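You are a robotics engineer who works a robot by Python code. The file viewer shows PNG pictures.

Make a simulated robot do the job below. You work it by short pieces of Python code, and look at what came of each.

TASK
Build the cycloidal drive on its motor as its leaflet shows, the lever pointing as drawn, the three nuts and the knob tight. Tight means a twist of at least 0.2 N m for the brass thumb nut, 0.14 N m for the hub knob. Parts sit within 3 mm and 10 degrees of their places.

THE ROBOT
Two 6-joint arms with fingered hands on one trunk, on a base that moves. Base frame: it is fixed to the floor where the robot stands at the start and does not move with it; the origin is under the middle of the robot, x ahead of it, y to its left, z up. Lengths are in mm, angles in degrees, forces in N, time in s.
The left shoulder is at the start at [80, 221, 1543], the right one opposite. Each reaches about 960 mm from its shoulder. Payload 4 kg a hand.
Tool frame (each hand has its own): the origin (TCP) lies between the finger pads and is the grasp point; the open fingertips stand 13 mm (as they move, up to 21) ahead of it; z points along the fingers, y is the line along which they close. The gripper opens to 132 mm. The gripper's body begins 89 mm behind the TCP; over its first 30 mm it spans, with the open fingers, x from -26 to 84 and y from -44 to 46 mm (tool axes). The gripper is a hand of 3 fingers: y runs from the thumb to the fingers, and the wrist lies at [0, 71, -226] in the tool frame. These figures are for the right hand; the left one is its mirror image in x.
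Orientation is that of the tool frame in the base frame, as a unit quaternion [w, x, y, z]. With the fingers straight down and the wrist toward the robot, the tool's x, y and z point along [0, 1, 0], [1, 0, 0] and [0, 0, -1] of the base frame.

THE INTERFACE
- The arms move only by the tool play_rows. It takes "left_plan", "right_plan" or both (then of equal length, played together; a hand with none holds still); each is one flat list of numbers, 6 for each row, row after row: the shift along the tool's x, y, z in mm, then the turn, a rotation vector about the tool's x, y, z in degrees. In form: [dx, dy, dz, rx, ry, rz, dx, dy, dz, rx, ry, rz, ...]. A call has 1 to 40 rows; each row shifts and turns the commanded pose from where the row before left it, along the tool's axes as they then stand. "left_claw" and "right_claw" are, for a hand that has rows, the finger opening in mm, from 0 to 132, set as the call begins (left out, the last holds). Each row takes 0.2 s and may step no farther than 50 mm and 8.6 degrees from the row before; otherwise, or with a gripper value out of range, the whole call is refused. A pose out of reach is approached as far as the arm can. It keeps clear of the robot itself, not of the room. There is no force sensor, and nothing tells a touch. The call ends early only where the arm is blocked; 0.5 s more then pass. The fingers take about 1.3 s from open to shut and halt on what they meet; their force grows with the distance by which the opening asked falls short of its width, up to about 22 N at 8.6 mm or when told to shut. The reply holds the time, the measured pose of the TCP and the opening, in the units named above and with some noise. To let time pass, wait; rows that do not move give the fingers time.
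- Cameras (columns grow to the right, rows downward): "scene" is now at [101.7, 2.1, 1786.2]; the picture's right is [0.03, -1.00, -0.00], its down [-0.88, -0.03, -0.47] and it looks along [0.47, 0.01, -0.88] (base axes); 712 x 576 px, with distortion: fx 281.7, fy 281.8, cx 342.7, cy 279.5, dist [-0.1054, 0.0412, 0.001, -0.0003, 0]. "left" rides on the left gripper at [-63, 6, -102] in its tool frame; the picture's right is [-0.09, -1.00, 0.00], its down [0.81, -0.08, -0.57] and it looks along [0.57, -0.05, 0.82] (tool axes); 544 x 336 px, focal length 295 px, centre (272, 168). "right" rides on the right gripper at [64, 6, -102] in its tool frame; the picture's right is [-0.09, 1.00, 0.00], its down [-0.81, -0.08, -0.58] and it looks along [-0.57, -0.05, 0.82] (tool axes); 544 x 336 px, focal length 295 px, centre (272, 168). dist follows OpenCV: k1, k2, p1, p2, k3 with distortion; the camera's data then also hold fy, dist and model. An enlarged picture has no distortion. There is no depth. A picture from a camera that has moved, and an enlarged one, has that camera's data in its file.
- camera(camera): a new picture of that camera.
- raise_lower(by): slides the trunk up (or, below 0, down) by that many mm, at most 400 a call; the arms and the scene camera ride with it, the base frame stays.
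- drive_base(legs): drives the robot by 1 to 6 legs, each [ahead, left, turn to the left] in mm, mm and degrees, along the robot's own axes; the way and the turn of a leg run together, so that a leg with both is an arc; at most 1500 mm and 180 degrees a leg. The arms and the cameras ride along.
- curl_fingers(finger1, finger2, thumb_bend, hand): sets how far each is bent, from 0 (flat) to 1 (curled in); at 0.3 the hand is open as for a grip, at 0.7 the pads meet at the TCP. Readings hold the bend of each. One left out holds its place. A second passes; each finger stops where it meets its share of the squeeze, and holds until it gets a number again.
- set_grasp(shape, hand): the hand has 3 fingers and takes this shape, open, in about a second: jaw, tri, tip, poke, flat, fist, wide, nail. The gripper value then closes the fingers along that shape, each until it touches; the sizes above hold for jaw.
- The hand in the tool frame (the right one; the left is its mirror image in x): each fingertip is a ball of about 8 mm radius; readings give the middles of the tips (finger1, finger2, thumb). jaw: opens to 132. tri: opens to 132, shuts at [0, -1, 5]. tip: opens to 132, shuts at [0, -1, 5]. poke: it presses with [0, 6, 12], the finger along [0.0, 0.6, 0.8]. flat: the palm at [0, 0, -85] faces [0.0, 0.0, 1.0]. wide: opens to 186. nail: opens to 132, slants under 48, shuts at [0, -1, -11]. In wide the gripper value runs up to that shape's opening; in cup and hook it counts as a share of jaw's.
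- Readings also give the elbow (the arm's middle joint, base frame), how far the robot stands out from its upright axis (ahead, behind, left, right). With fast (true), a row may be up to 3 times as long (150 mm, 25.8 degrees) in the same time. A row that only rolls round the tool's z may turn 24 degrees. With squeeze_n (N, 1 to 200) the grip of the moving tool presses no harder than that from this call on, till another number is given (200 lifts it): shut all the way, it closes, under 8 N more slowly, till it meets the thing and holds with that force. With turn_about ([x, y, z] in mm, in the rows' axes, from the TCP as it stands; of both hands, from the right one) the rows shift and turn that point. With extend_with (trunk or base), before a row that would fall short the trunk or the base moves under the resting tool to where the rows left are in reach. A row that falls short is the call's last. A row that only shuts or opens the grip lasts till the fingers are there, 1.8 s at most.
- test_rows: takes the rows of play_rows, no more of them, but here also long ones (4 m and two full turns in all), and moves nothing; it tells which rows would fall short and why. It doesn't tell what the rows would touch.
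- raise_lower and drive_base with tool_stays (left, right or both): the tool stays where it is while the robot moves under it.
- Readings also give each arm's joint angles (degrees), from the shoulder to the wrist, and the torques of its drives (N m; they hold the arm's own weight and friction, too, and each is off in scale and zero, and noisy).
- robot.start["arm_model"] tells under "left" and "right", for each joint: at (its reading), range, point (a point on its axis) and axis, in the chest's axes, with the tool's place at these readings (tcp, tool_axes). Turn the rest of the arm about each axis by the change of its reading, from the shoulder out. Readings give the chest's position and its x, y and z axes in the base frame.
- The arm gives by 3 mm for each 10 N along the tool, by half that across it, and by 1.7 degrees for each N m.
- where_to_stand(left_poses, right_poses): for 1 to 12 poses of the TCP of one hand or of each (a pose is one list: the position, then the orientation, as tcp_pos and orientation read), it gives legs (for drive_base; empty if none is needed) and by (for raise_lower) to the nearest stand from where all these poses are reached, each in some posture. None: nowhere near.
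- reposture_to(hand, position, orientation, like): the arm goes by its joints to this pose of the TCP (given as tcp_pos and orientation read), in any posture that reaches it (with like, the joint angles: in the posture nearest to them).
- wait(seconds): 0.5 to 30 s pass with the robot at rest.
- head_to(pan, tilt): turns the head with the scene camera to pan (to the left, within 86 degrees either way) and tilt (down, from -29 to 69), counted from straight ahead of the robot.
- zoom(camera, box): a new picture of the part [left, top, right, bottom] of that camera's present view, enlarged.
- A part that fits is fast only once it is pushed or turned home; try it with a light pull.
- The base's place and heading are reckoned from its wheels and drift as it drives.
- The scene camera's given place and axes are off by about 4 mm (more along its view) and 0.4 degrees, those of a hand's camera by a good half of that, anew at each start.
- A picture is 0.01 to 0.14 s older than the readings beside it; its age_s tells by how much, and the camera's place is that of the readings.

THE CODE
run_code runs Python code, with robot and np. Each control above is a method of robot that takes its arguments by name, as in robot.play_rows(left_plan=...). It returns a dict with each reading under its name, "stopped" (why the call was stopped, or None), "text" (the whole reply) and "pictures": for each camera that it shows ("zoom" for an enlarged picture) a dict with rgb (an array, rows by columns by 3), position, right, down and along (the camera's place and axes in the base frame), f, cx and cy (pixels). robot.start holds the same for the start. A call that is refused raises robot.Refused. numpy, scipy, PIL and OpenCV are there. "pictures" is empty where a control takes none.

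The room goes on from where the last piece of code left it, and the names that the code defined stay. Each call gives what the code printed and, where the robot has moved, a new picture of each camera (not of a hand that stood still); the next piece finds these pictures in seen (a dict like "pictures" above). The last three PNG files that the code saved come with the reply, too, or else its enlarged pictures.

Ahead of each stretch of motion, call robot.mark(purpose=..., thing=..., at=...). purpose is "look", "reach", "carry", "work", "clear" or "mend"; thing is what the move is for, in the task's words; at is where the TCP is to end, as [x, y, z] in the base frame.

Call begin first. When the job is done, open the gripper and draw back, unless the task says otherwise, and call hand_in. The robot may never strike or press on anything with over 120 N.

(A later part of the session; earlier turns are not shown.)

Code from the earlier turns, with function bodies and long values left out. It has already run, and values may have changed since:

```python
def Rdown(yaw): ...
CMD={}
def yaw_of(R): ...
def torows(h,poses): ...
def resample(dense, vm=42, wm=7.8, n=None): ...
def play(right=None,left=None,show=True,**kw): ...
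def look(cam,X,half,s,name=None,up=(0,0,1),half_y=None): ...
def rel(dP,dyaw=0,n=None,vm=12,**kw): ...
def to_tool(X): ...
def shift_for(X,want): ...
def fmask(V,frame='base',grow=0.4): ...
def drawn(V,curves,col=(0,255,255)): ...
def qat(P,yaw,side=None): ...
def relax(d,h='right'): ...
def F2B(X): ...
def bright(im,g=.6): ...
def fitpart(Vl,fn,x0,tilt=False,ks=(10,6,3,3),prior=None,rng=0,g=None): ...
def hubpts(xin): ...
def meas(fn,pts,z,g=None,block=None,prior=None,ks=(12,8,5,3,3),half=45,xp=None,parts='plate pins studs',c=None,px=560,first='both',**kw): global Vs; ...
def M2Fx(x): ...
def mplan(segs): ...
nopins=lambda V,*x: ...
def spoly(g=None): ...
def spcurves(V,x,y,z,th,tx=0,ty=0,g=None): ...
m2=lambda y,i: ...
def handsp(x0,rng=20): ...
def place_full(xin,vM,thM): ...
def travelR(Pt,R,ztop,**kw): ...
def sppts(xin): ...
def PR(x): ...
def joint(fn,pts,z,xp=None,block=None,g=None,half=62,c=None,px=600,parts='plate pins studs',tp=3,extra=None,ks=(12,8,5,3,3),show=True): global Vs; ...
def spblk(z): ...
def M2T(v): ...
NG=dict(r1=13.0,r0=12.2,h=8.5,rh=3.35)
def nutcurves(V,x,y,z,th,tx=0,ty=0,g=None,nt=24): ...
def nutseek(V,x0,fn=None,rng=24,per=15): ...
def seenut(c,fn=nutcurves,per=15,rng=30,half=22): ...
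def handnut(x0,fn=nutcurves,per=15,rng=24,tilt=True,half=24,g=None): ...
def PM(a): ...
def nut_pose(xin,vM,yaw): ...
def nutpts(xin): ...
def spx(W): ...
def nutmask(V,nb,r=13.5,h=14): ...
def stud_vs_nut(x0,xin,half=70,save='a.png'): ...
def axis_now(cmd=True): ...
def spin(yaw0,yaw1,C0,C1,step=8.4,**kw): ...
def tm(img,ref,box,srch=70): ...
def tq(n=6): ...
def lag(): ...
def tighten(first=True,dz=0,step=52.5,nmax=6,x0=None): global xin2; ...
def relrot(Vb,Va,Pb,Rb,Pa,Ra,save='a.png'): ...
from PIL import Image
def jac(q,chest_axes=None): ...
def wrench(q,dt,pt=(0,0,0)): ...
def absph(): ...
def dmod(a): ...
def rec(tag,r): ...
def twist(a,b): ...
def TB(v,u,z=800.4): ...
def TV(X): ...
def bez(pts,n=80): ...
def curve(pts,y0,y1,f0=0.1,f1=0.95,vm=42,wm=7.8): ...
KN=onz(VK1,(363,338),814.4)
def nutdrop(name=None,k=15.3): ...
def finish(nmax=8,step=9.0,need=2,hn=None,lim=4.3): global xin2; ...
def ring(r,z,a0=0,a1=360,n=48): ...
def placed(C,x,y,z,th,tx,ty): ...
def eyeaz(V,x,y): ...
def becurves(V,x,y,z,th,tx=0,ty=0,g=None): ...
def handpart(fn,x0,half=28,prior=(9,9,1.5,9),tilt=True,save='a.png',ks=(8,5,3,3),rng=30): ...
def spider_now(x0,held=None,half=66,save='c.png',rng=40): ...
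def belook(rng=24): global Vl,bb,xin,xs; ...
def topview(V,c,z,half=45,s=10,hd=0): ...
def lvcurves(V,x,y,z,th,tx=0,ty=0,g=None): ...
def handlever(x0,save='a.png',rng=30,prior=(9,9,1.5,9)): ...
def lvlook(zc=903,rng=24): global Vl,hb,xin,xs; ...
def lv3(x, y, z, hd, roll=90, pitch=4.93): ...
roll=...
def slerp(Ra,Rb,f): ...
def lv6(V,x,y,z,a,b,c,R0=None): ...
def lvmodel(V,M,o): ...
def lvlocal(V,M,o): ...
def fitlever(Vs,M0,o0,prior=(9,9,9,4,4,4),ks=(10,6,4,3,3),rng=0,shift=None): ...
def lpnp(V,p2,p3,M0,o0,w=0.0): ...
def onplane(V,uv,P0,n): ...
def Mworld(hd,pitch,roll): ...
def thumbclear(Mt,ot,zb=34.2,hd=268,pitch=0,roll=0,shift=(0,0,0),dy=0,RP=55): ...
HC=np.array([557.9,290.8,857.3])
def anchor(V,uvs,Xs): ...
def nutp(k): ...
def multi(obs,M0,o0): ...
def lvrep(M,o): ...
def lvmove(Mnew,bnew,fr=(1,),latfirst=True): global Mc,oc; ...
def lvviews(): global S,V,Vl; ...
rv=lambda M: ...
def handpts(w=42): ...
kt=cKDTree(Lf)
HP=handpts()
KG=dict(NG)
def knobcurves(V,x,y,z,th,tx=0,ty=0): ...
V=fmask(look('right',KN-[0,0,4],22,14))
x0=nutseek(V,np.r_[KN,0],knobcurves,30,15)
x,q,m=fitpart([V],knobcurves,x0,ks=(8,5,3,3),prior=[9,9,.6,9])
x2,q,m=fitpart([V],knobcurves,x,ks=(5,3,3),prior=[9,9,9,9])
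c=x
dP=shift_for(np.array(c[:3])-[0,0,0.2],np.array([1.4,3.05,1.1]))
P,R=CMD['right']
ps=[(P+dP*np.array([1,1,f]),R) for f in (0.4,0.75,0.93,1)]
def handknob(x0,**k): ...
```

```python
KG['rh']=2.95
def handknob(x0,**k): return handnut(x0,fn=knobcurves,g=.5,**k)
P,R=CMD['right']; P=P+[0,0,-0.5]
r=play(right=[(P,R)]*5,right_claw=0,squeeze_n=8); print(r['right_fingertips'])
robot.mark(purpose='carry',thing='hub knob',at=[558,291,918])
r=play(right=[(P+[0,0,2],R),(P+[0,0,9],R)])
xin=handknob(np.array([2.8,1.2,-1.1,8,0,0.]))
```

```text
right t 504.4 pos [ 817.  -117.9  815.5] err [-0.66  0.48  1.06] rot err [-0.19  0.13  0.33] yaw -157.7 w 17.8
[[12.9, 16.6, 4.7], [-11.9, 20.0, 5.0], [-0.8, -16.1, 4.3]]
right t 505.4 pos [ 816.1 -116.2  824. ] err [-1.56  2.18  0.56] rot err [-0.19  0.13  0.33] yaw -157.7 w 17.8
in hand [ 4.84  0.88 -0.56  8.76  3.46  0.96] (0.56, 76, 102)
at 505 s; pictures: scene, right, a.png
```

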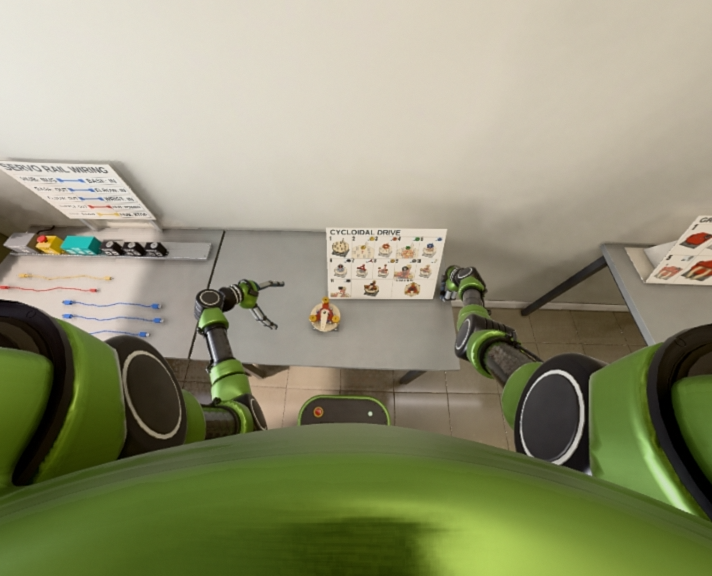

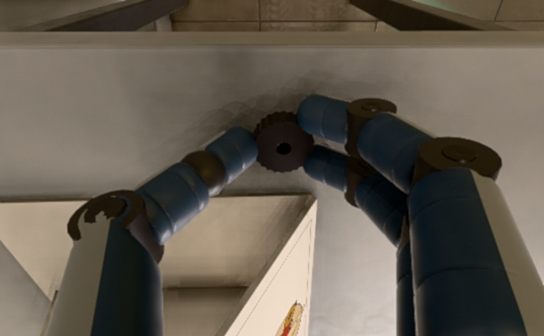

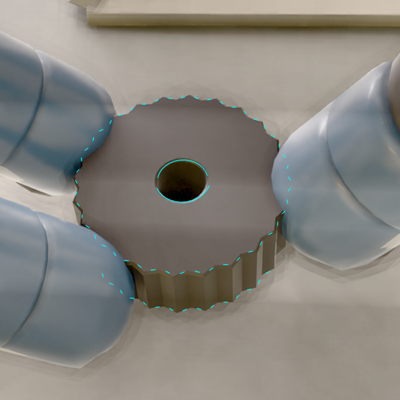

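```python
P,R=CMD['right']; AX=np.array([xin[1]-1.6,xin[0]-1.5,0.]); print(AX)
SH=np.array([283.8,-111.7]); az=np.degrees(np.arctan2(HC[1]-SH[1],HC[0]-SH[0])); print(az)
YE=219
for y in (YE,az,YE-332): print(y,qat(np.array([HC[0],HC[1],916])-Rdown(y)@AX,y))
Pn=np.array([HC[0],HC[1],929.0])-Rdown(YE)@AX
B=bez([P,P+TB(-25,-22,45),TB(600,-380,930),TB(600,-150,975),Pn+TB(0,-25,35),Pn],200)
s=np.r_[0,np.cumsum(np.linalg.norm(np.diff(B,axis=0),axis=1))]; s/=s[-1]
g=np.clip((s-0.12)/(0.965-0.12),0,1); y0=yaw_of(R); print(y0)
dense=[(p,Rdown(y0+(YE-y0)*k)) for p,k in zip(B,g)]
dense=relax(dense)
ps=resample(dense,vm=42,wm=12); print(len(ps))
t=robot.test_rows(right_plan=torows('right',ps)); print(t['text'][:400])
print([int(kt.query(HP@R_.T+p)[0].min()) for p,R_ in ps])
print(np.array([np.r_[TV(p[0]),yaw_of(p[1]),np.degrees(np.arccos(-p[1][2,2]))] for p in ps]).round(0))
```

```text
[-0.72  3.34  0.  ]
55.74537992683265
219 (163, array([ -41.,    8.,   76.,  -17.,  -46., -153.]), np.float64(0.0))
55.74537992683265 (0, array([ -38.,   36.,   32.,    0., -108.,    0.]), np.float64(0.0))
-113 (-169, array([-37.,   7.,  76.,  12., -45., 161.]), np.float64(0.0))
-158.0
tilt up to 18.6
37
every row is in reach
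right fingertips at the last pose, as now bent (base frame): [[552.0, 271.0, 923.0], [535.0, 289.0, 923.0], [570.0, 301.0, 924.0]]
[12, 17, 20, 37, 45, 46, 57, 69, 82, 95, 99, 100, 102, 105, 108, 112, 117, 123, 121, 121, 122, 125, 128, 133, 138, 135, 129, 124, 120, 117, 116, 118, 121, 116, 116, 119, 119]
code231:14: RuntimeWarning: invalid value encountered in arccos
  print(np.array([np.r_[TV(p[0]),yaw_of(p[1]),np.degrees(np.arccos(-p[1][2,2]))] for p in ps]).round(0))
[[ 742. -358.  830. -158.    0.]
 [ 726. -362.  848. -158.    0.]
 [ 697. -355.  873. -157.    0.]
 [ 687. -349.  881. -145.    0.]
 [ 677. -340.  890. -133.    0.]
 [ 669. -330.  897. -122.    0.]
 [ 661. -318.  904. -110.    0.]
 [ 654. -306.  910.  -98.    1.]
 [ 649. -293.  915.  -87.    3.]
 [ 644. -280.  920.  -75.    6.]
 [ 639. -267.  924.  -64.    9.]
 [ 635. -253.  928.  -52.   13.]
 [ 632. -239.  932.  -40.   15.]
 [ 629. -225.  935.  -29.   17.]
 [ 626. -210.  938.  -17.   18.]
 [ 624. -195.  941.   -5.   18.]
 [ 622. -180.  943.    6.   19.]
 [ 620. -165.  945.   18.   19.]
 [ 619. -149.  947.   29.   19.]
 [ 618. -134.  949.   40.   19.]
 [ 617. -119.  951.   52.   19.]
 [ 616. -104.  952.   63.   18.]
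 [ 616.  -88.  953.   75.   18.]
 [ 616.  -73.  953.   87.   17.]
 [ 616.  -58.  954.   99.   16.]
 [ 616.  -43.  954.  111.   13.]
 [ 616.  -28.  954.  123.   11.]
 [ 616.  -13.  954.  134.    7.]
 [ 617.    2.  953.  145.    4.]
 [ 617.   17.  953.  157.    2.]
 [ 618.   32.  951.  168.    1.]
 [ 619.   47.  950. -180.    0.]
 [ 619.   62.  948. -168.    0.]
 [ 620.   77.  945. -156.    0.]
 [ 621.   92.  941. -145.    0.]
 [ 622.  107.  934. -141.   nan]
 [ 622.  113.  929. -141.   nan]]
at 505 s; pictures: scene
```

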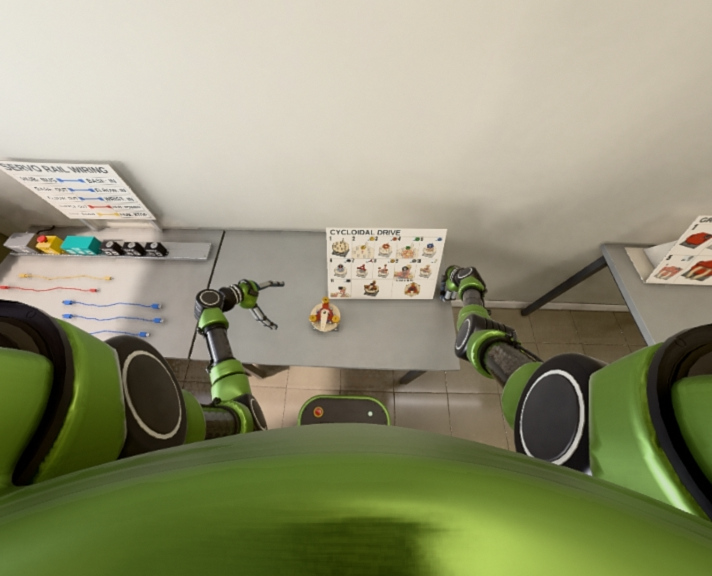

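```python
r=play(right=ps,fast=True)
xin=handknob(xin)
NC=np.array([553.6,295,910]); Vl=look('left',NC,28,16); Image.fromarray(bright(Vl['rgb'],.7)).save('b.png')
Vr=look('right',np.array([555,289,900.]),60,8); Image.fromarray(bright(Vr['rgb'],.7)).save('c.png')
```

```text
right t 514.0 pos [558.9 292.2 929.1] err [-2.05 -0.14  0.1 ] rot err [ 0.21 -0.1   0.43] yaw -140.6 w 16.4
in hand [ 4.42  1.16 -0.82  8.11  0.56 -0.75] (0.71, 73, 102)
at 514 s; pictures: scene, right, a.png, b.png, c.png
```

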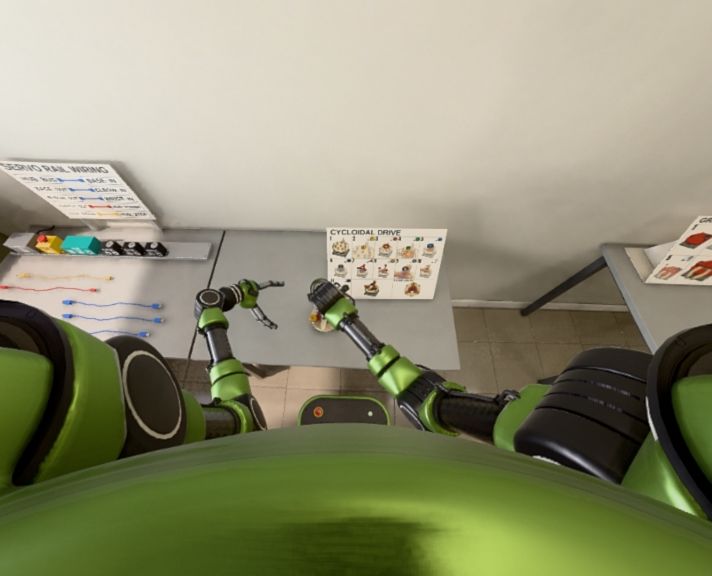

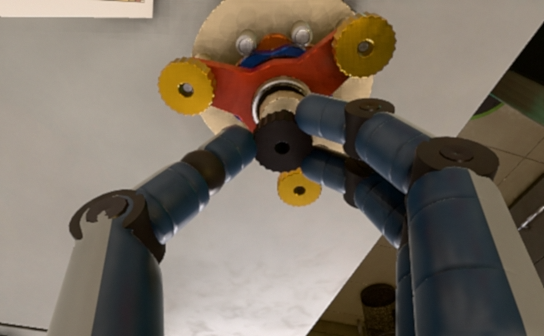

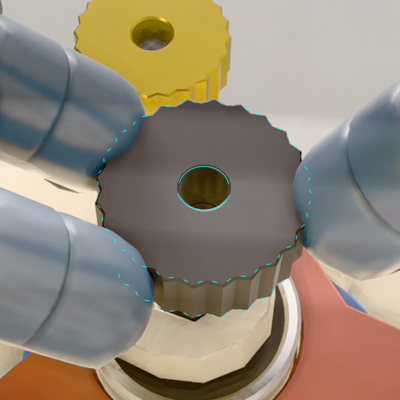

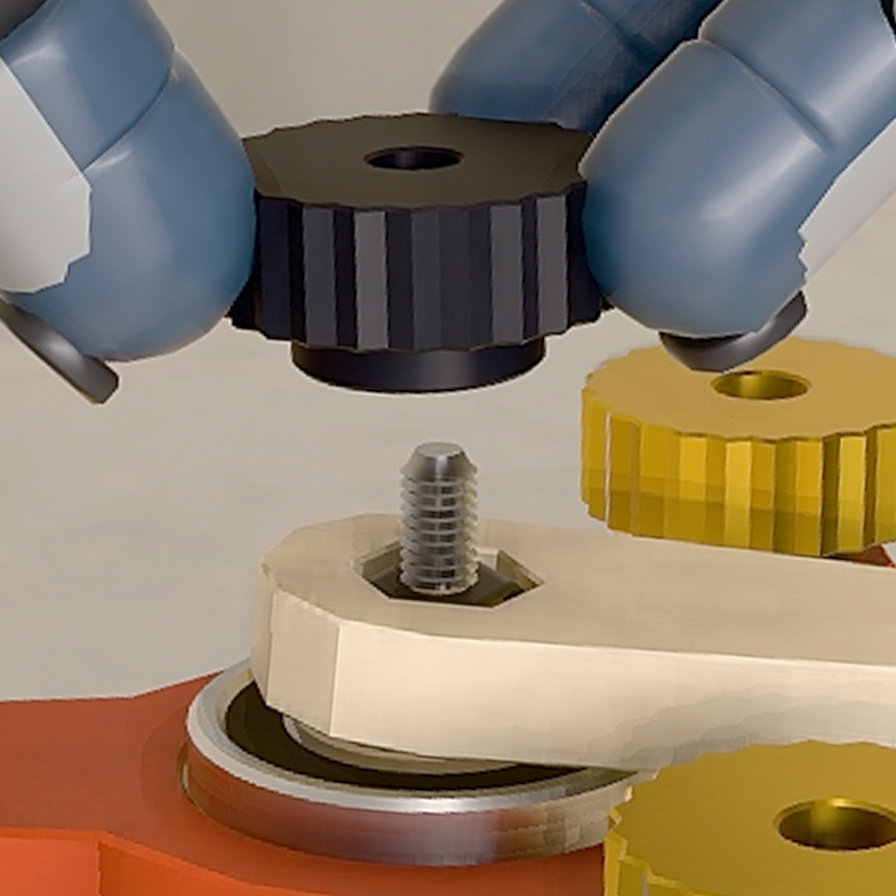

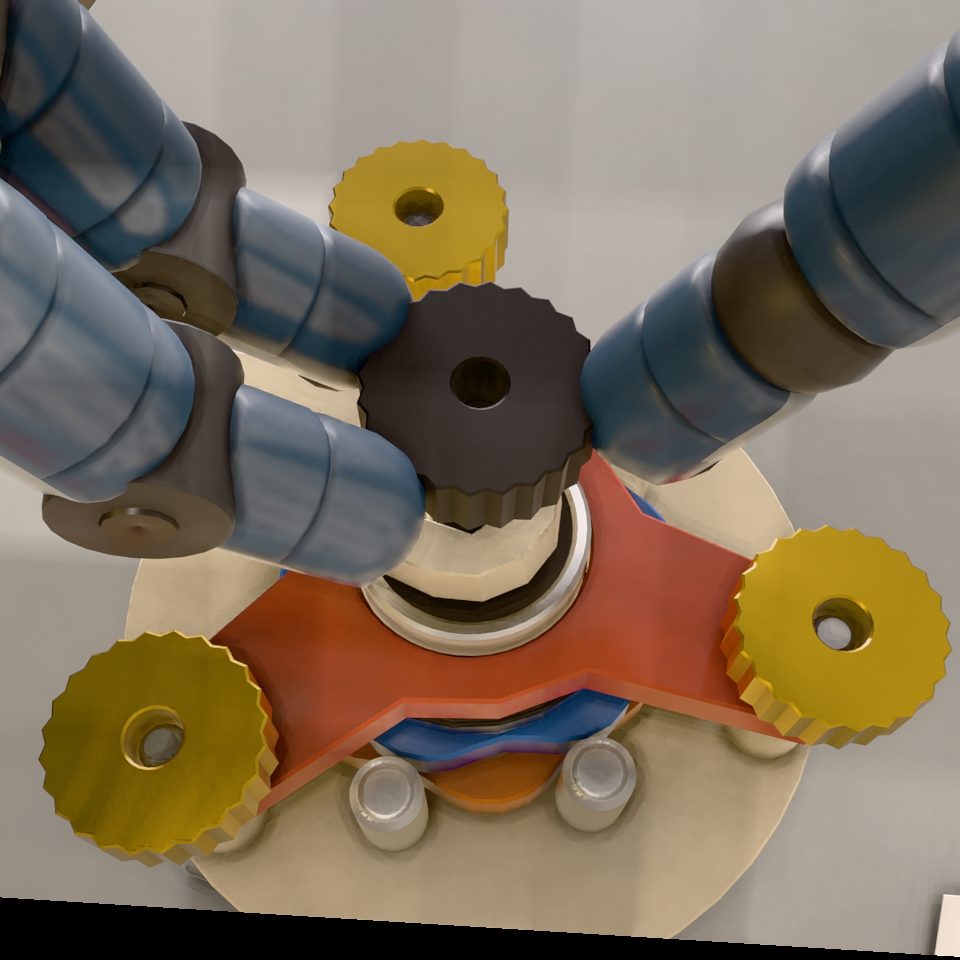

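```python
def hub_vs_knob(xin,save='a.png'):
    nb=F2B(xin[:3])[0]; out=[]; ims=[]
    for k in range(3):
        c0=np.r_[HC[0]-3+47*np.cos(np.radians(-103+120*k)),HC[1]-2+47*np.sin(np.radians(-103+120*k)),901.5]
        V=fmask(look('right',c0-[0,0,3],20,14)); V['mask']=V['mask']|nutmask(V,nb)
        x0=nutseek(V,np.r_[c0,0],nutcurves,50,15); x,q,m=fitpart([V],nutcurves,x0,ks=(8,5,3,3),prior=[9,9,9,9]); print(x,q)
        out.append((x[:3],V['position'],q)); ims.append(np.array(drawn(V,m(x,0)).resize((400,400))))
    Image.fromarray(np.hstack(ims)).save(save)
    zm=np.mean([o[0][2] for o in out]); pts=np.array([o[1]+(o[0]-o[1])*(zm-o[1][2])/(o[0][2]-o[1][2]) for o in out])
    print('sides',[round(np.linalg.norm(pts[i]-pts[i-1]),2) for i in range(3)])
    sc=81.41/np.mean([np.linalg.norm(pts[i]-pts[i-1]) for i in range(3)])
    C=out[0][1]+(pts.mean(0)-out[0][1])*sc; C0=pts.mean(0)
    print('centre',C,C0,'knob',nb,'d (v,u,z)',TV(C)-TV(nb),TV(C0)-TV(nb)); return C,nb
C_,nb=hub_vs_knob(xin)
```

```text
[545.7  240.95 901.05   3.26] (0.5, 124, 154)
[600.29 299.78 900.42   8.04] (0.57, 139, 154)
[521.9  317.85 900.32   5.84] (0.69, 87, 97)
sides [np.float64(80.22), np.float64(80.29), np.float64(80.28)]
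centre [555.41 286.81 898.74] [555.96 286.11 900.6 ] knob [556.29 287.23 927.4 ] d (v,u,z) [ -0.97  -0.14 -28.66] [ -0.65  -0.97 -26.81]
at 514 s; pictures: a.png
```

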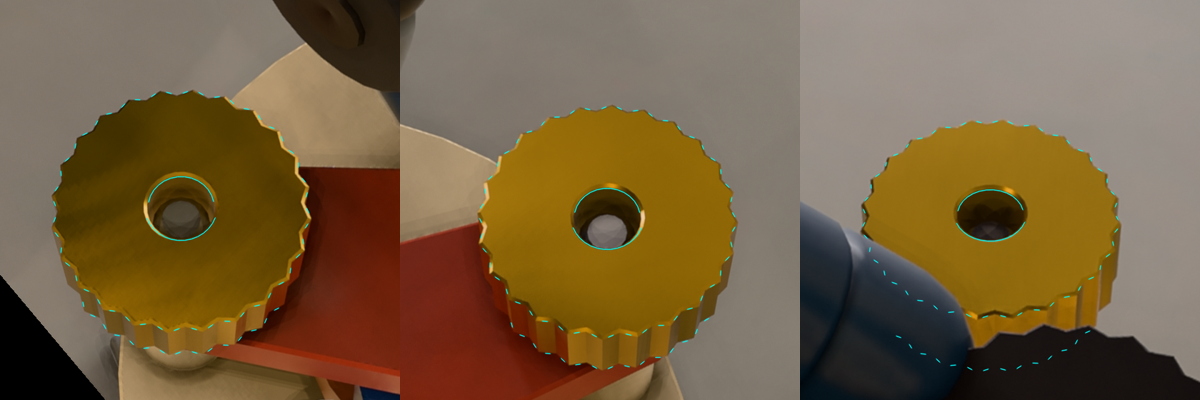

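```python
r=rel(TB(-1.2,-0.8,-5.0),n=2)
xin=handknob(xin)
Vl=look('left',NC,28,16); Image.fromarray(bright(Vl['rgb'],.7)).save('b.png')
C_,nb=hub_vs_knob(xin,'c.png')
```

```text
right t 514.7 pos [556.9 291.2 924.4] err [-3.14 -0.03  0.4 ] rot err [ 0.21 -0.1   0.43] yaw -140.6 w 16.4
in hand [ 4.4   1.21 -0.71  8.42  0.54 -1.3 ] (0.63, 74, 102)
[545.73 240.44 901.12   3.38] (0.48, 129, 152)
[600.2  299.39 900.68   8.22] (0.57, 140, 154)
[521.83 317.2  900.62   6.1 ] (0.54, 98, 110)
sides [np.float64(80.19), np.float64(80.28), np.float64(80.24)]
centre [555.37 286.34 898.99] [555.92 285.62 900.81] knob [555.43 285.81 922.81] d (v,u,z) [  0.1    0.53 -23.83] [  0.41  -0.33 -22.01]
at 515 s; pictures: scene, right, a.png, b.png, c.png
```

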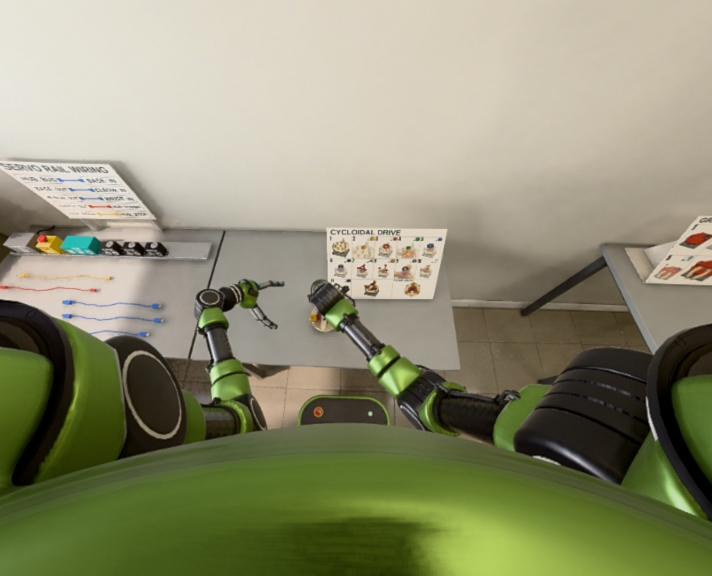

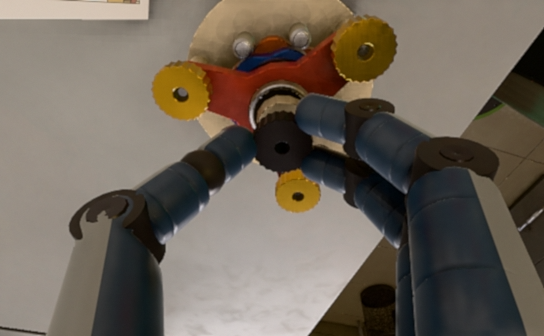

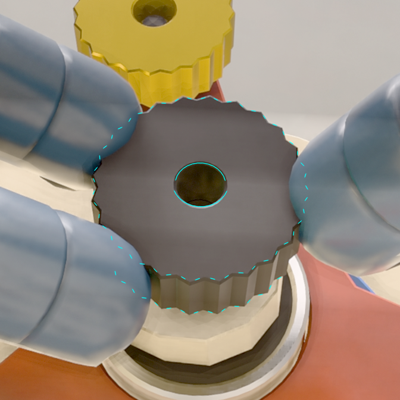

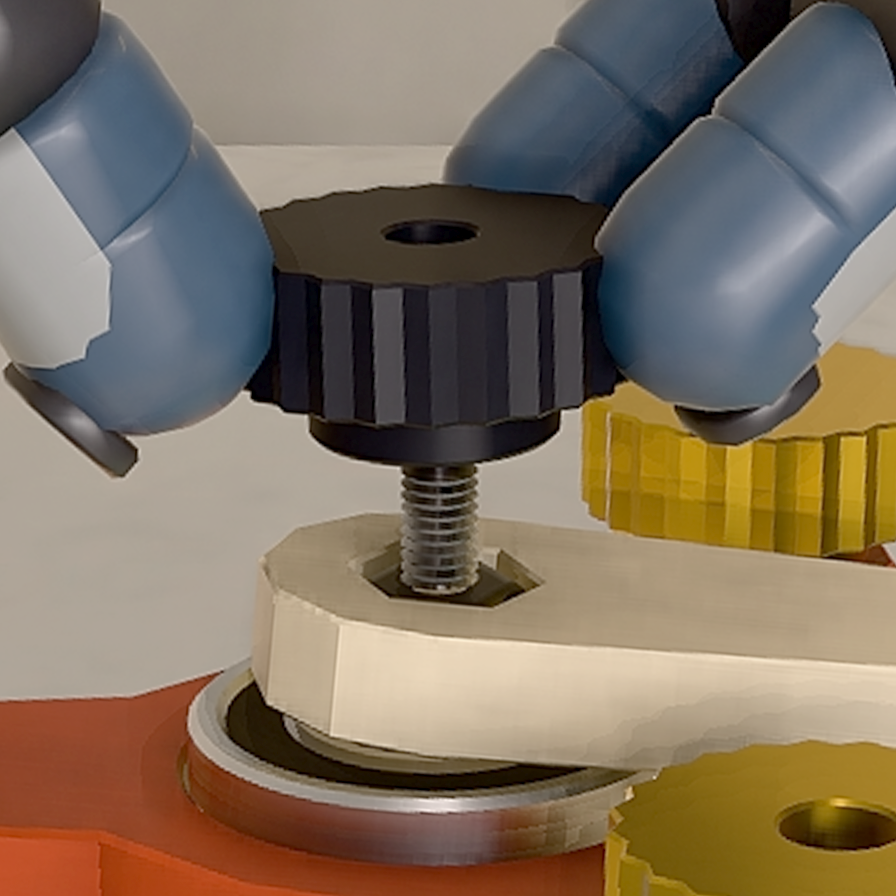

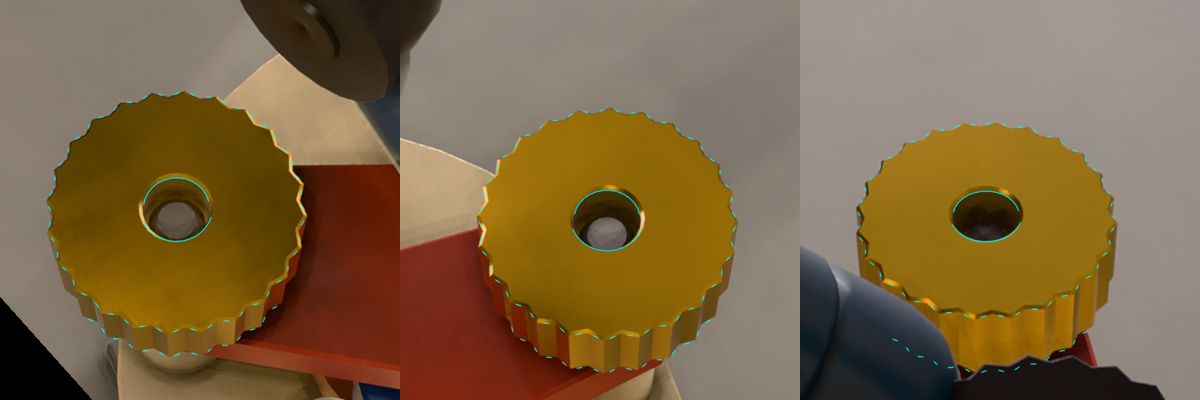

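```python
P,R=CMD['right']; d=TB(-0.3,-0.3,0)
REF=Vl['rgb'].copy(); BOXA=(365,205,500,260); BOXB=(260,640,480,860)
r=play(right=[(P+d+[0,0,z],R) for z in (-0.8,-2.5,-4.5,-6.3)])
xin=handknob(xin)
def knobdrop(name='b.png',k=15.3):
    V=look('left',NC,28,16); Image.fromarray(bright(V['rgb'],.7)).save(name)
    a,qa=tm(V['rgb'],REF,BOXA,160); b,qb=tm(V['rgb'],REF,BOXB,60)
    d=a-b; print('knob drop mm',round(d[1]/k,2),'side',round(d[0]/16,2),round(qa,2),round(qb,2),b); return d[1]/k
BOXB=(20,700,230,880)
knobdrop()
C_,nb=hub_vs_knob(xin,'c.png')
```

```text
right t 515.9 pos [555.8 291.2 916.2] err [-4.04  0.35 -1.5 ] rot err [ 0.21 -0.1   0.43] yaw -140.6 w 16.8
in hand [ 4.94  1.47  1.28  8.78  1.93 -0.92] (0.78, 62, 84)
knob drop mm 6.41 side 0.97 0.91 0.93 [ 8.13 -2.65]
[546.61 241.29 901.73   3.3 ] (0.53, 129, 154)
[601.13 300.16 901.27   8.07] (0.51, 129, 152)
[522.72 318.13 901.16   6.04] (0.54, 118, 142)
sides [np.float64(80.22), np.float64(80.27), np.float64(80.28)]
centre [556.28 287.18 899.69] [556.82 286.46 901.39] knob [555.39 285.75 918.24] d (v,u,z) [  1.27   1.1  -18.54] [  1.57   0.25 -16.85]
at 516 s; pictures: scene, right, a.png, b.png, c.png
```

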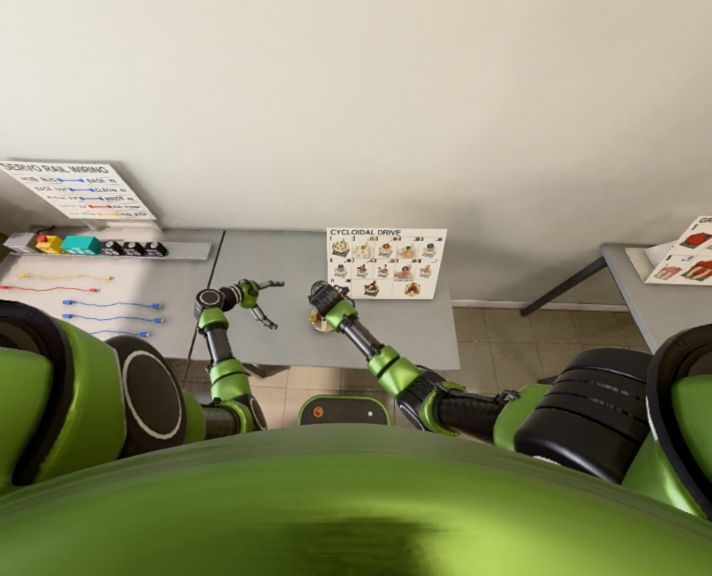

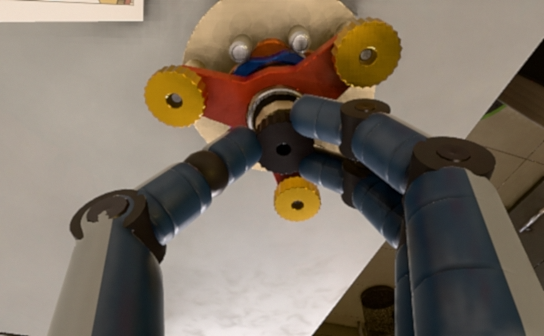

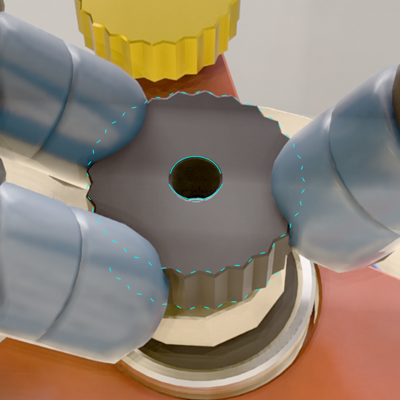

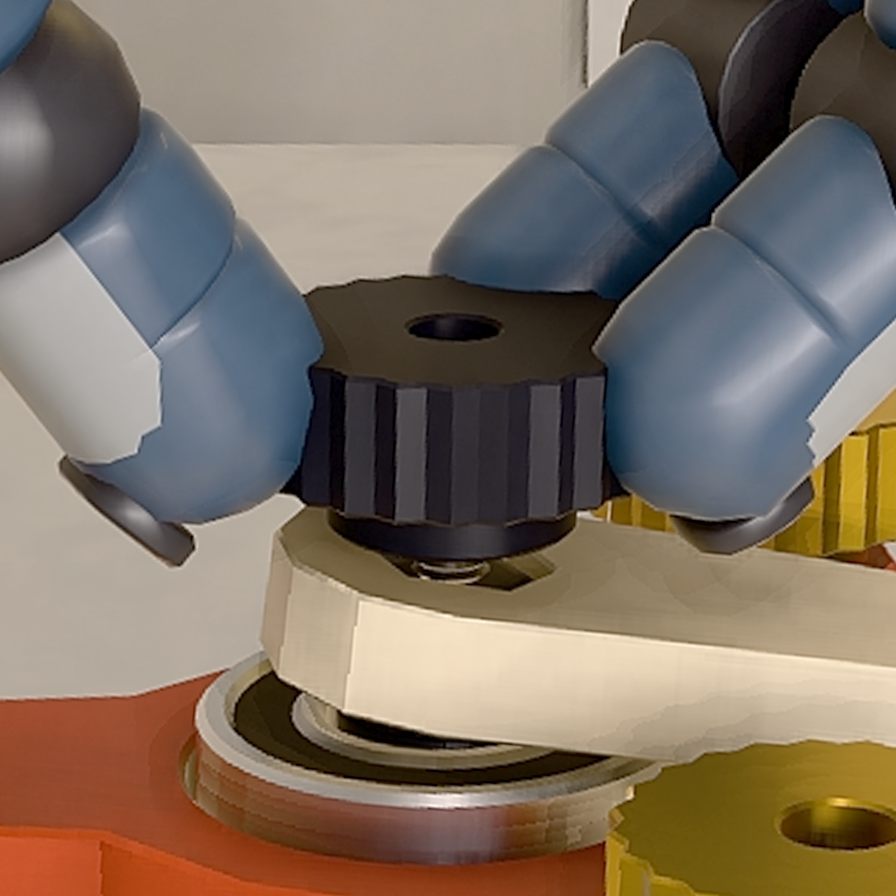

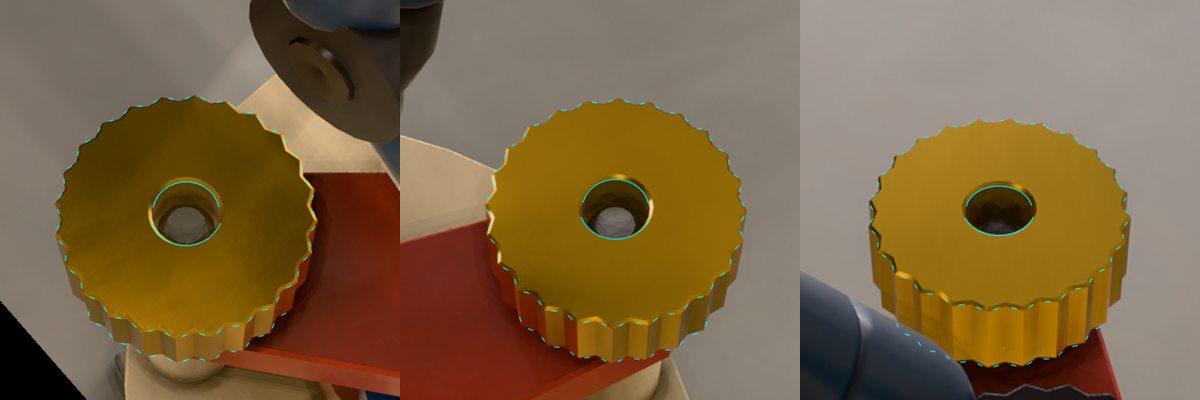

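```python
print(r['text'])
knobdrop()
V=look('left',np.array([540,290,895.]),55,8,half_y=35); Image.fromarray(bright(V['rgb'],.7)).save('c.png')
xin_=handknob(np.array([4.4,1.2,-0.7,8.4,0,0]))
```

```text
t: 515.9
left_tcp_pos: [504.9, 443.7, 958.1]
left_orientation: [0.15, 0.717, -0.616, 0.289]
left_width: 131.9
left_shape: jaw
left_bend: [0.3, 0.3, 0.3]
left_fingertips: [[-11.7, 74.3, 4.8], [13.2, 73.7, 4.6], [0.2, -75.6, 4.1]]
left_joint angles: [29.7, -5.4, 0.0, 88.0, 59.6, -67.6, 139.0]
left_joint torques: [-0.13, 7.72, -0.14, 8.3, 0.61, 0.14, 0.09]
left_elbow: [153.9, 311.6, 1207.3]
right_tcp_pos: [555.8, 291.2, 916.2]
right_orientation: [-0.002, 0.904, -0.427, 0.0]
right_width: 16.8
right_shape: jaw
right_bend: [0.66, 0.65, 0.66]
right_fingertips: [[12.3, 14.6, 4.3], [-12.0, 17.2, 4.1], [0.5, -13.6, 3.0]]
right_joint angles: [-41.5, 6.2, 0.0, 78.0, -17.3, -46.7, -152.9]
right_joint torques: [-1.21, 10.66, 0.4, 6.16, -0.34, 0.28, -0.11]
right_elbow: [327.2, -42.3, 1213.1]
right joints allow a turn about the tool's z of: [330.0, -10.0]
trunk travel left (down, up): [-838.0, 2.0]
robot x, y, heading: [146.8, 76.4, 17.3]
stands out: [543.0, 290.0, 454.0, 321.0]
chest position: [146.1, 77.1, 1583.9]
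chest axes: [[0.9544, 0.2984, -0.0016], [-0.2984, 0.9544, -0.0008], [0.0012, 0.0013, 1.0]]
head pan, tilt: [1.7, 62.0]
knob drop mm 6.41 side 0.97 0.91 0.93 [ 8.13 -2.63]
in hand [ 4.92  1.41  1.2   8.86  2.2  -1.18] (0.82, 64, 84)
at 516 s; pictures: b.png, c.png, a.png
```

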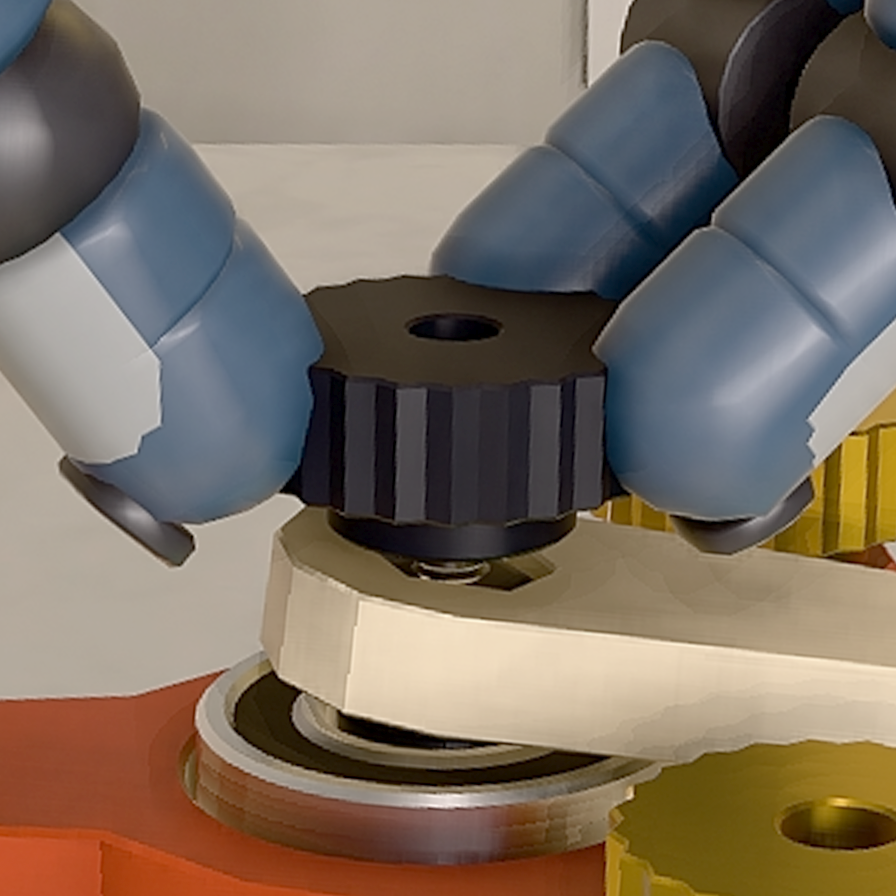

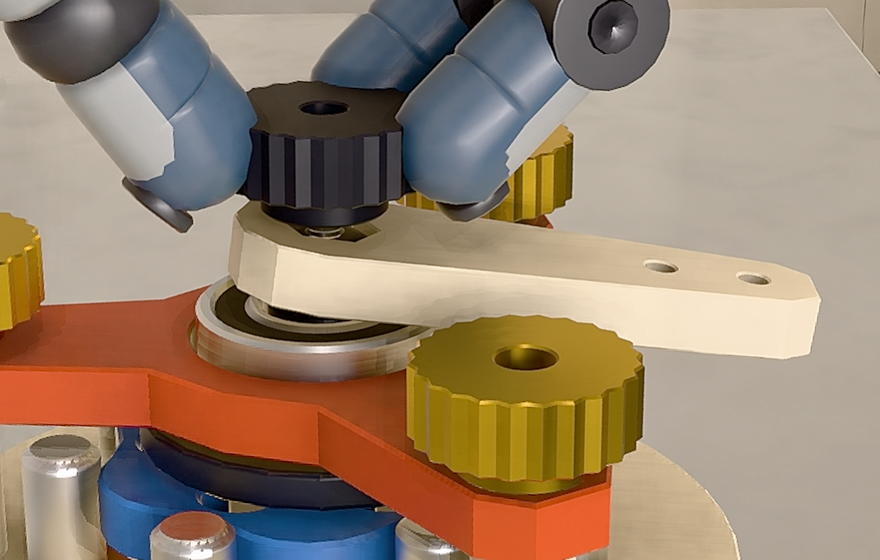

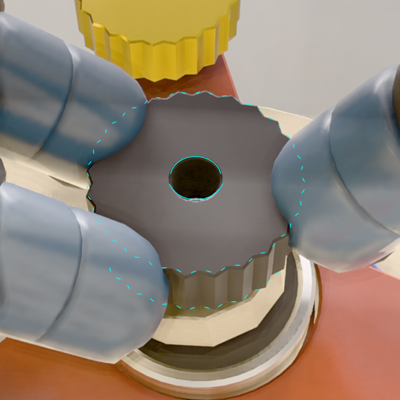

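```python
Cw=axis_now()[:2]; print(Cw)
AX=np.array([-0.5,3.3,0.]); print(axis_now(), HC)
REF0=REF; REF=look('left',NC,28,16)['rgb'].copy(); BOXA=(390,300,520,355); BOXB=(10,790,170,890)
LREF=look('left',np.array([540,290,895.]),55,8,half_y=35)['rgb'].copy()
def lever_shift(name='c.png'):
    V=look('left',np.array([540,290,895.]),55,8,half_y=35); Image.fromarray(bright(V['rgb'],.7)).save(name)
    a,qa=tm(V['rgb'],LREF,(630,245,830,330),60); print('lever tip px',a,round(qa,2)); return a
robot.mark(purpose='work',thing='hub knob',at=[559,291,914])
d=TB(0.7,0.1,0)[:2]
r=roll(-110,step=14,lead=0,dz=-0.8,d=d,ease=False)
knobdrop(); lever_shift(); xin2=handknob(xin); print(r['right_fingertips'])
```

```text
[556.79 289.31]
[556.96 289.16 917.7 ] [557.9 290.8 857.3]
t 518.3 stopped None axis [554.47 287.88 915.67] cmd [557.6  289.46 916.9 ] yaw 109.45 lag 0.45 w 16.2 tq -0.05 left [220.0, -120.0]
knob drop mm -4.05 side -2.59 0.52 0.98 [-0.24 -1.36]
lever tip px [-5.05  9.87] 0.84
in hand [ 4.8   0.59 -1.13 10.42 -0.86 -0.55] (0.28, 68, 83)
[[11.9, 14.2, 4.1], [-12.0, 16.1, 4.3], [0.4, -14.6, 4.3]]
at 518 s; pictures: scene, right, b.png, c.png, a.png
```

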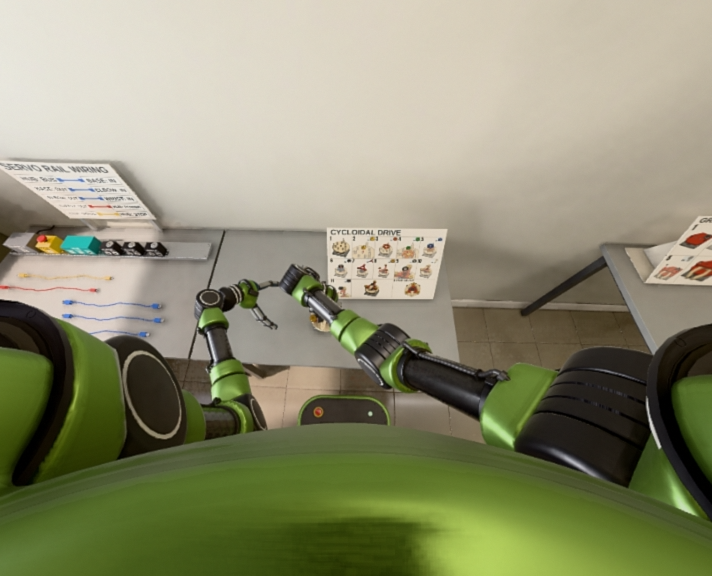

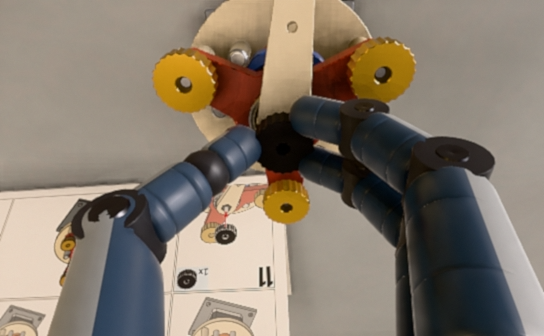

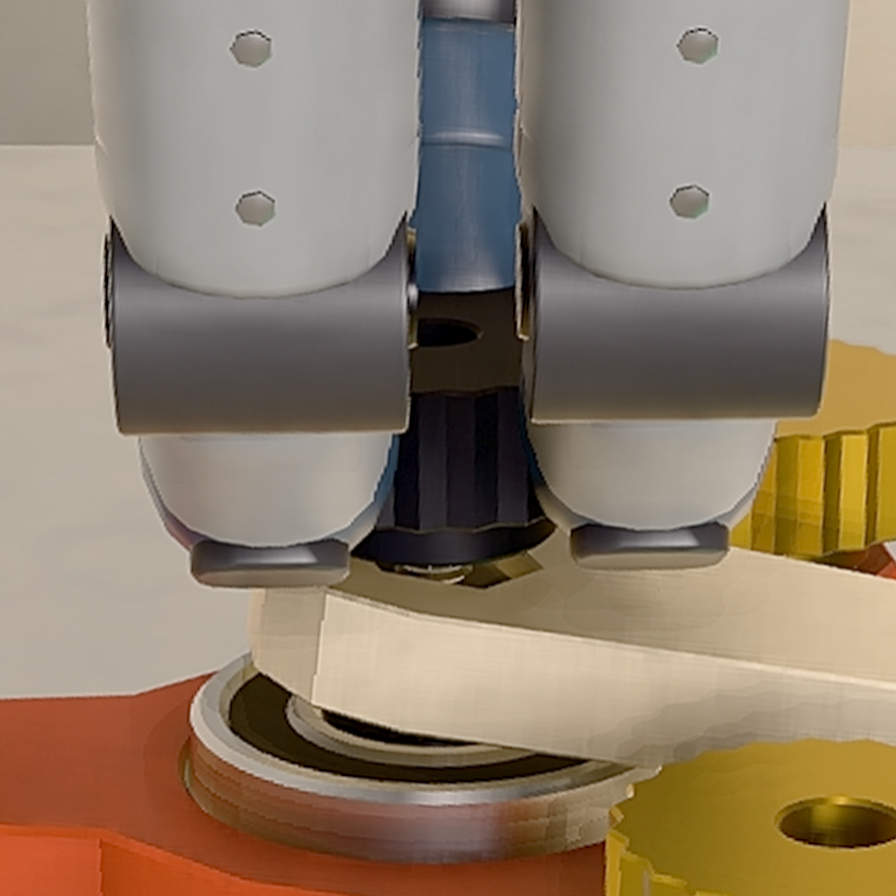

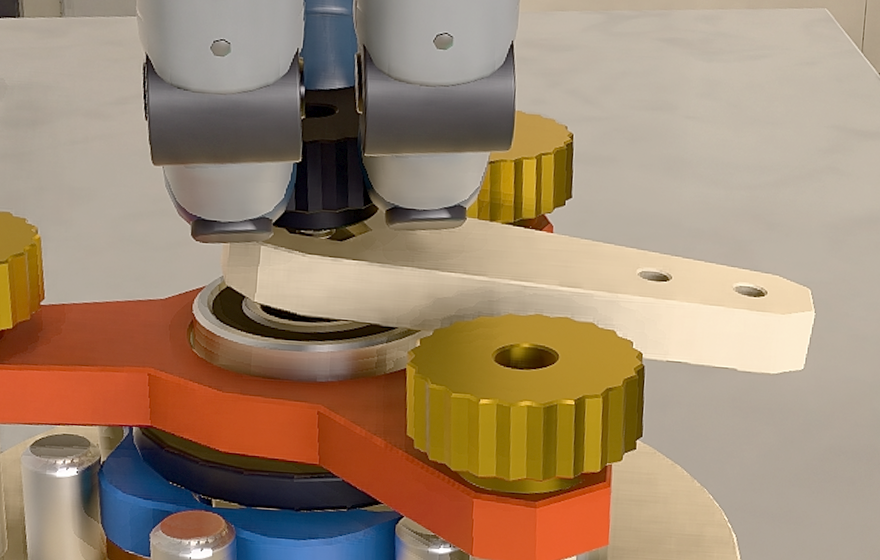

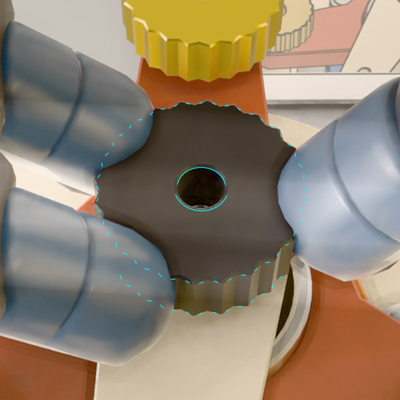

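```python
r=roll(-218,step=16,lead=0,dz=-0.9,d=TB(-0.2,0,0)[:2])
knobdrop(); lever_shift(); xin2=handknob(xin2); print(r['right_fingertips'])
```

```text
t 522.2 stopped None axis [553.37 288.64 916.8 ] cmd [557.41 289.41 916.  ] yaw -108.76 lag 0.24 w 16.4 tq 0.09 left [10.0, -340.0]
knob drop mm 0.48 side 0.44 0.83 0.99 [-2.27  0.49]
lever tip px [ 2.71 18.41] 0.77
in hand [ 5.15  0.62 -0.21 11.43  1.35 -0.56] (0.49, 69, 85)
[[11.9, 14.2, 4.1], [-12.6, 15.9, 4.3], [0.1, -14.9, 2.5]]
at 522 s; pictures: scene, right, b.png, c.png, a.png
```

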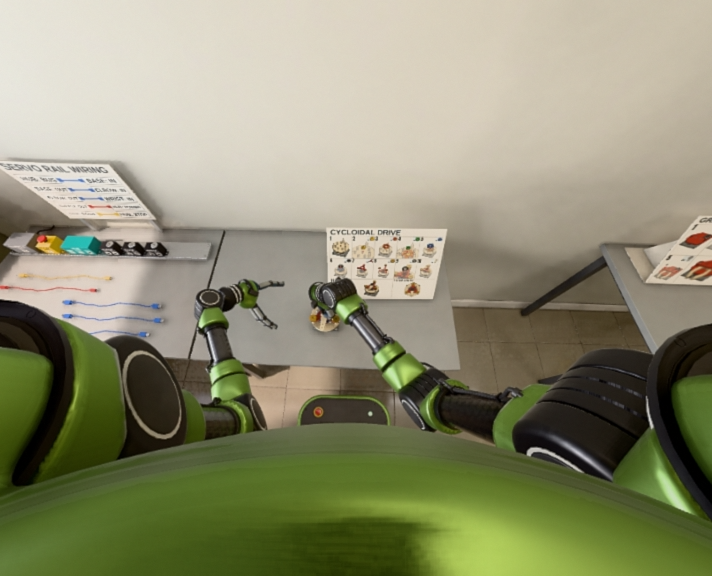

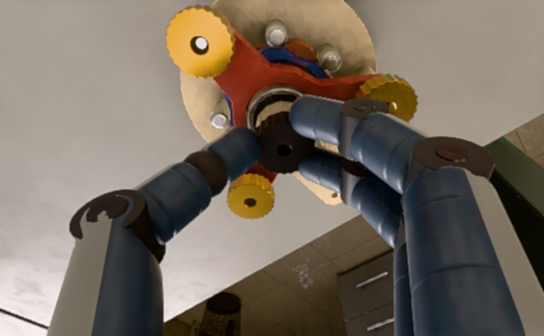

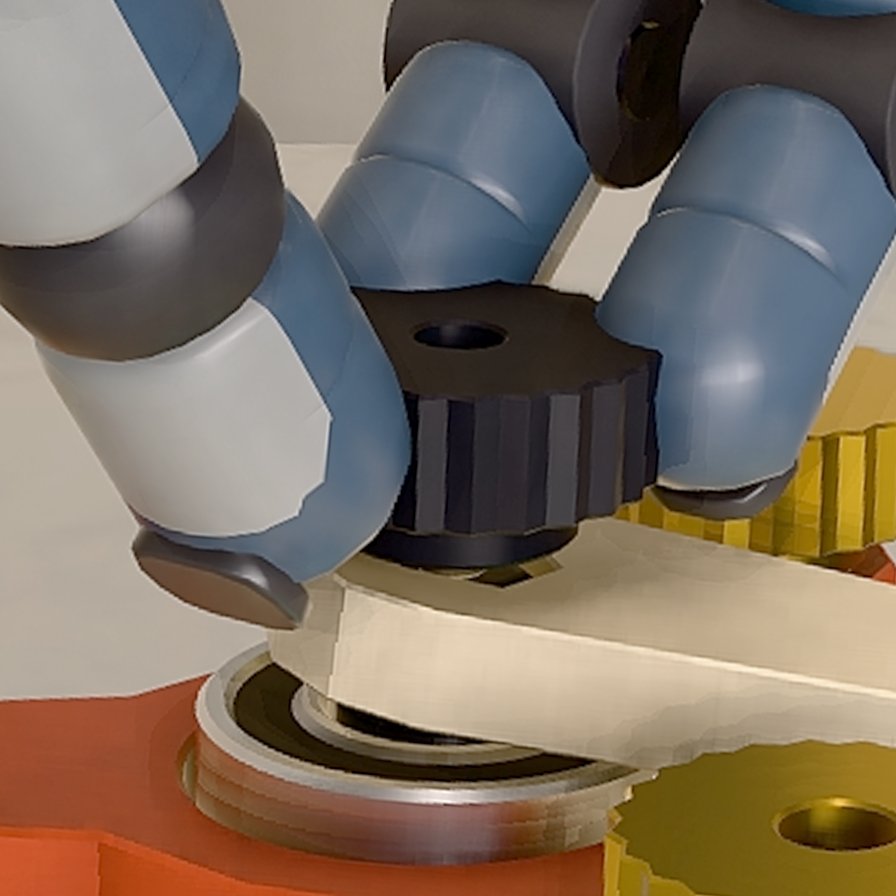

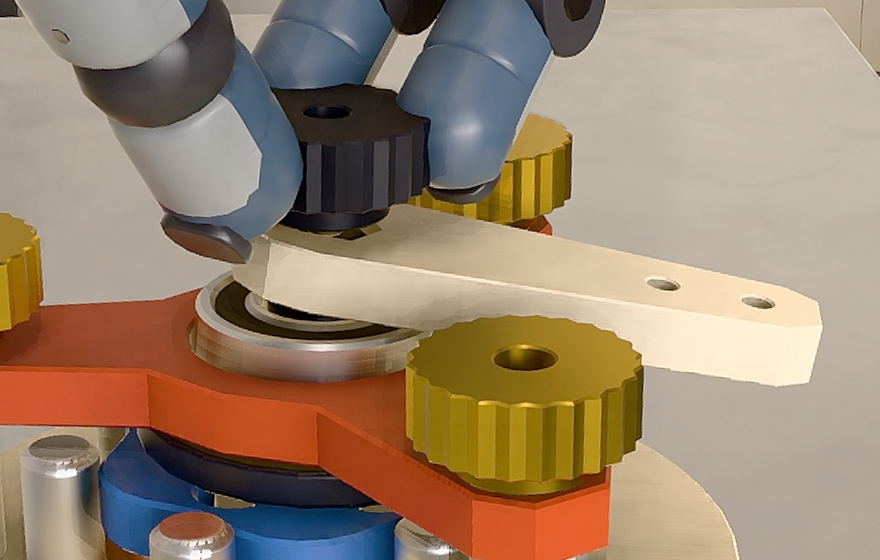

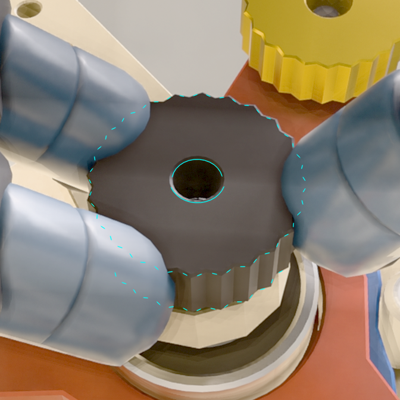

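```python
Cw=axis_now()[:2]+TB(0.6,0,0)[:2]; AX=np.array([-0.3,2.2,0]); d=Cw-axis_now()[:2]
r=roll(330,claw=28,sq=200,dz=0.0,d=d)
xin2=handknob(np.r_[3.6,1.2,-0.5,0,0,0]); knobdrop(); lever_shift(); print(r['right_fingertips'])
```

```text
t 527.0 stopped None axis [555.65 288.47 914.9 ] cmd [557.99 289.58 916.  ] yaw -138.67 lag 0.33 w 28.2 tq -0.14 left [340.0, -10.0]
in hand [ 3.78  1.09  1.94 12.89  0.99 -0.86] (0.71, 98, 140)
knob drop mm 1.02 side -1.08 0.9 0.99 [-1.13  0.52]
lever tip px [-2.27  8.65] 0.92
[[12.2, 22.9, 5.5], [-11.7, 21.8, 5.3], [-0.1, -22.5, 4.2]]
at 527 s; pictures: scene, right, a.png, b.png, c.png
```

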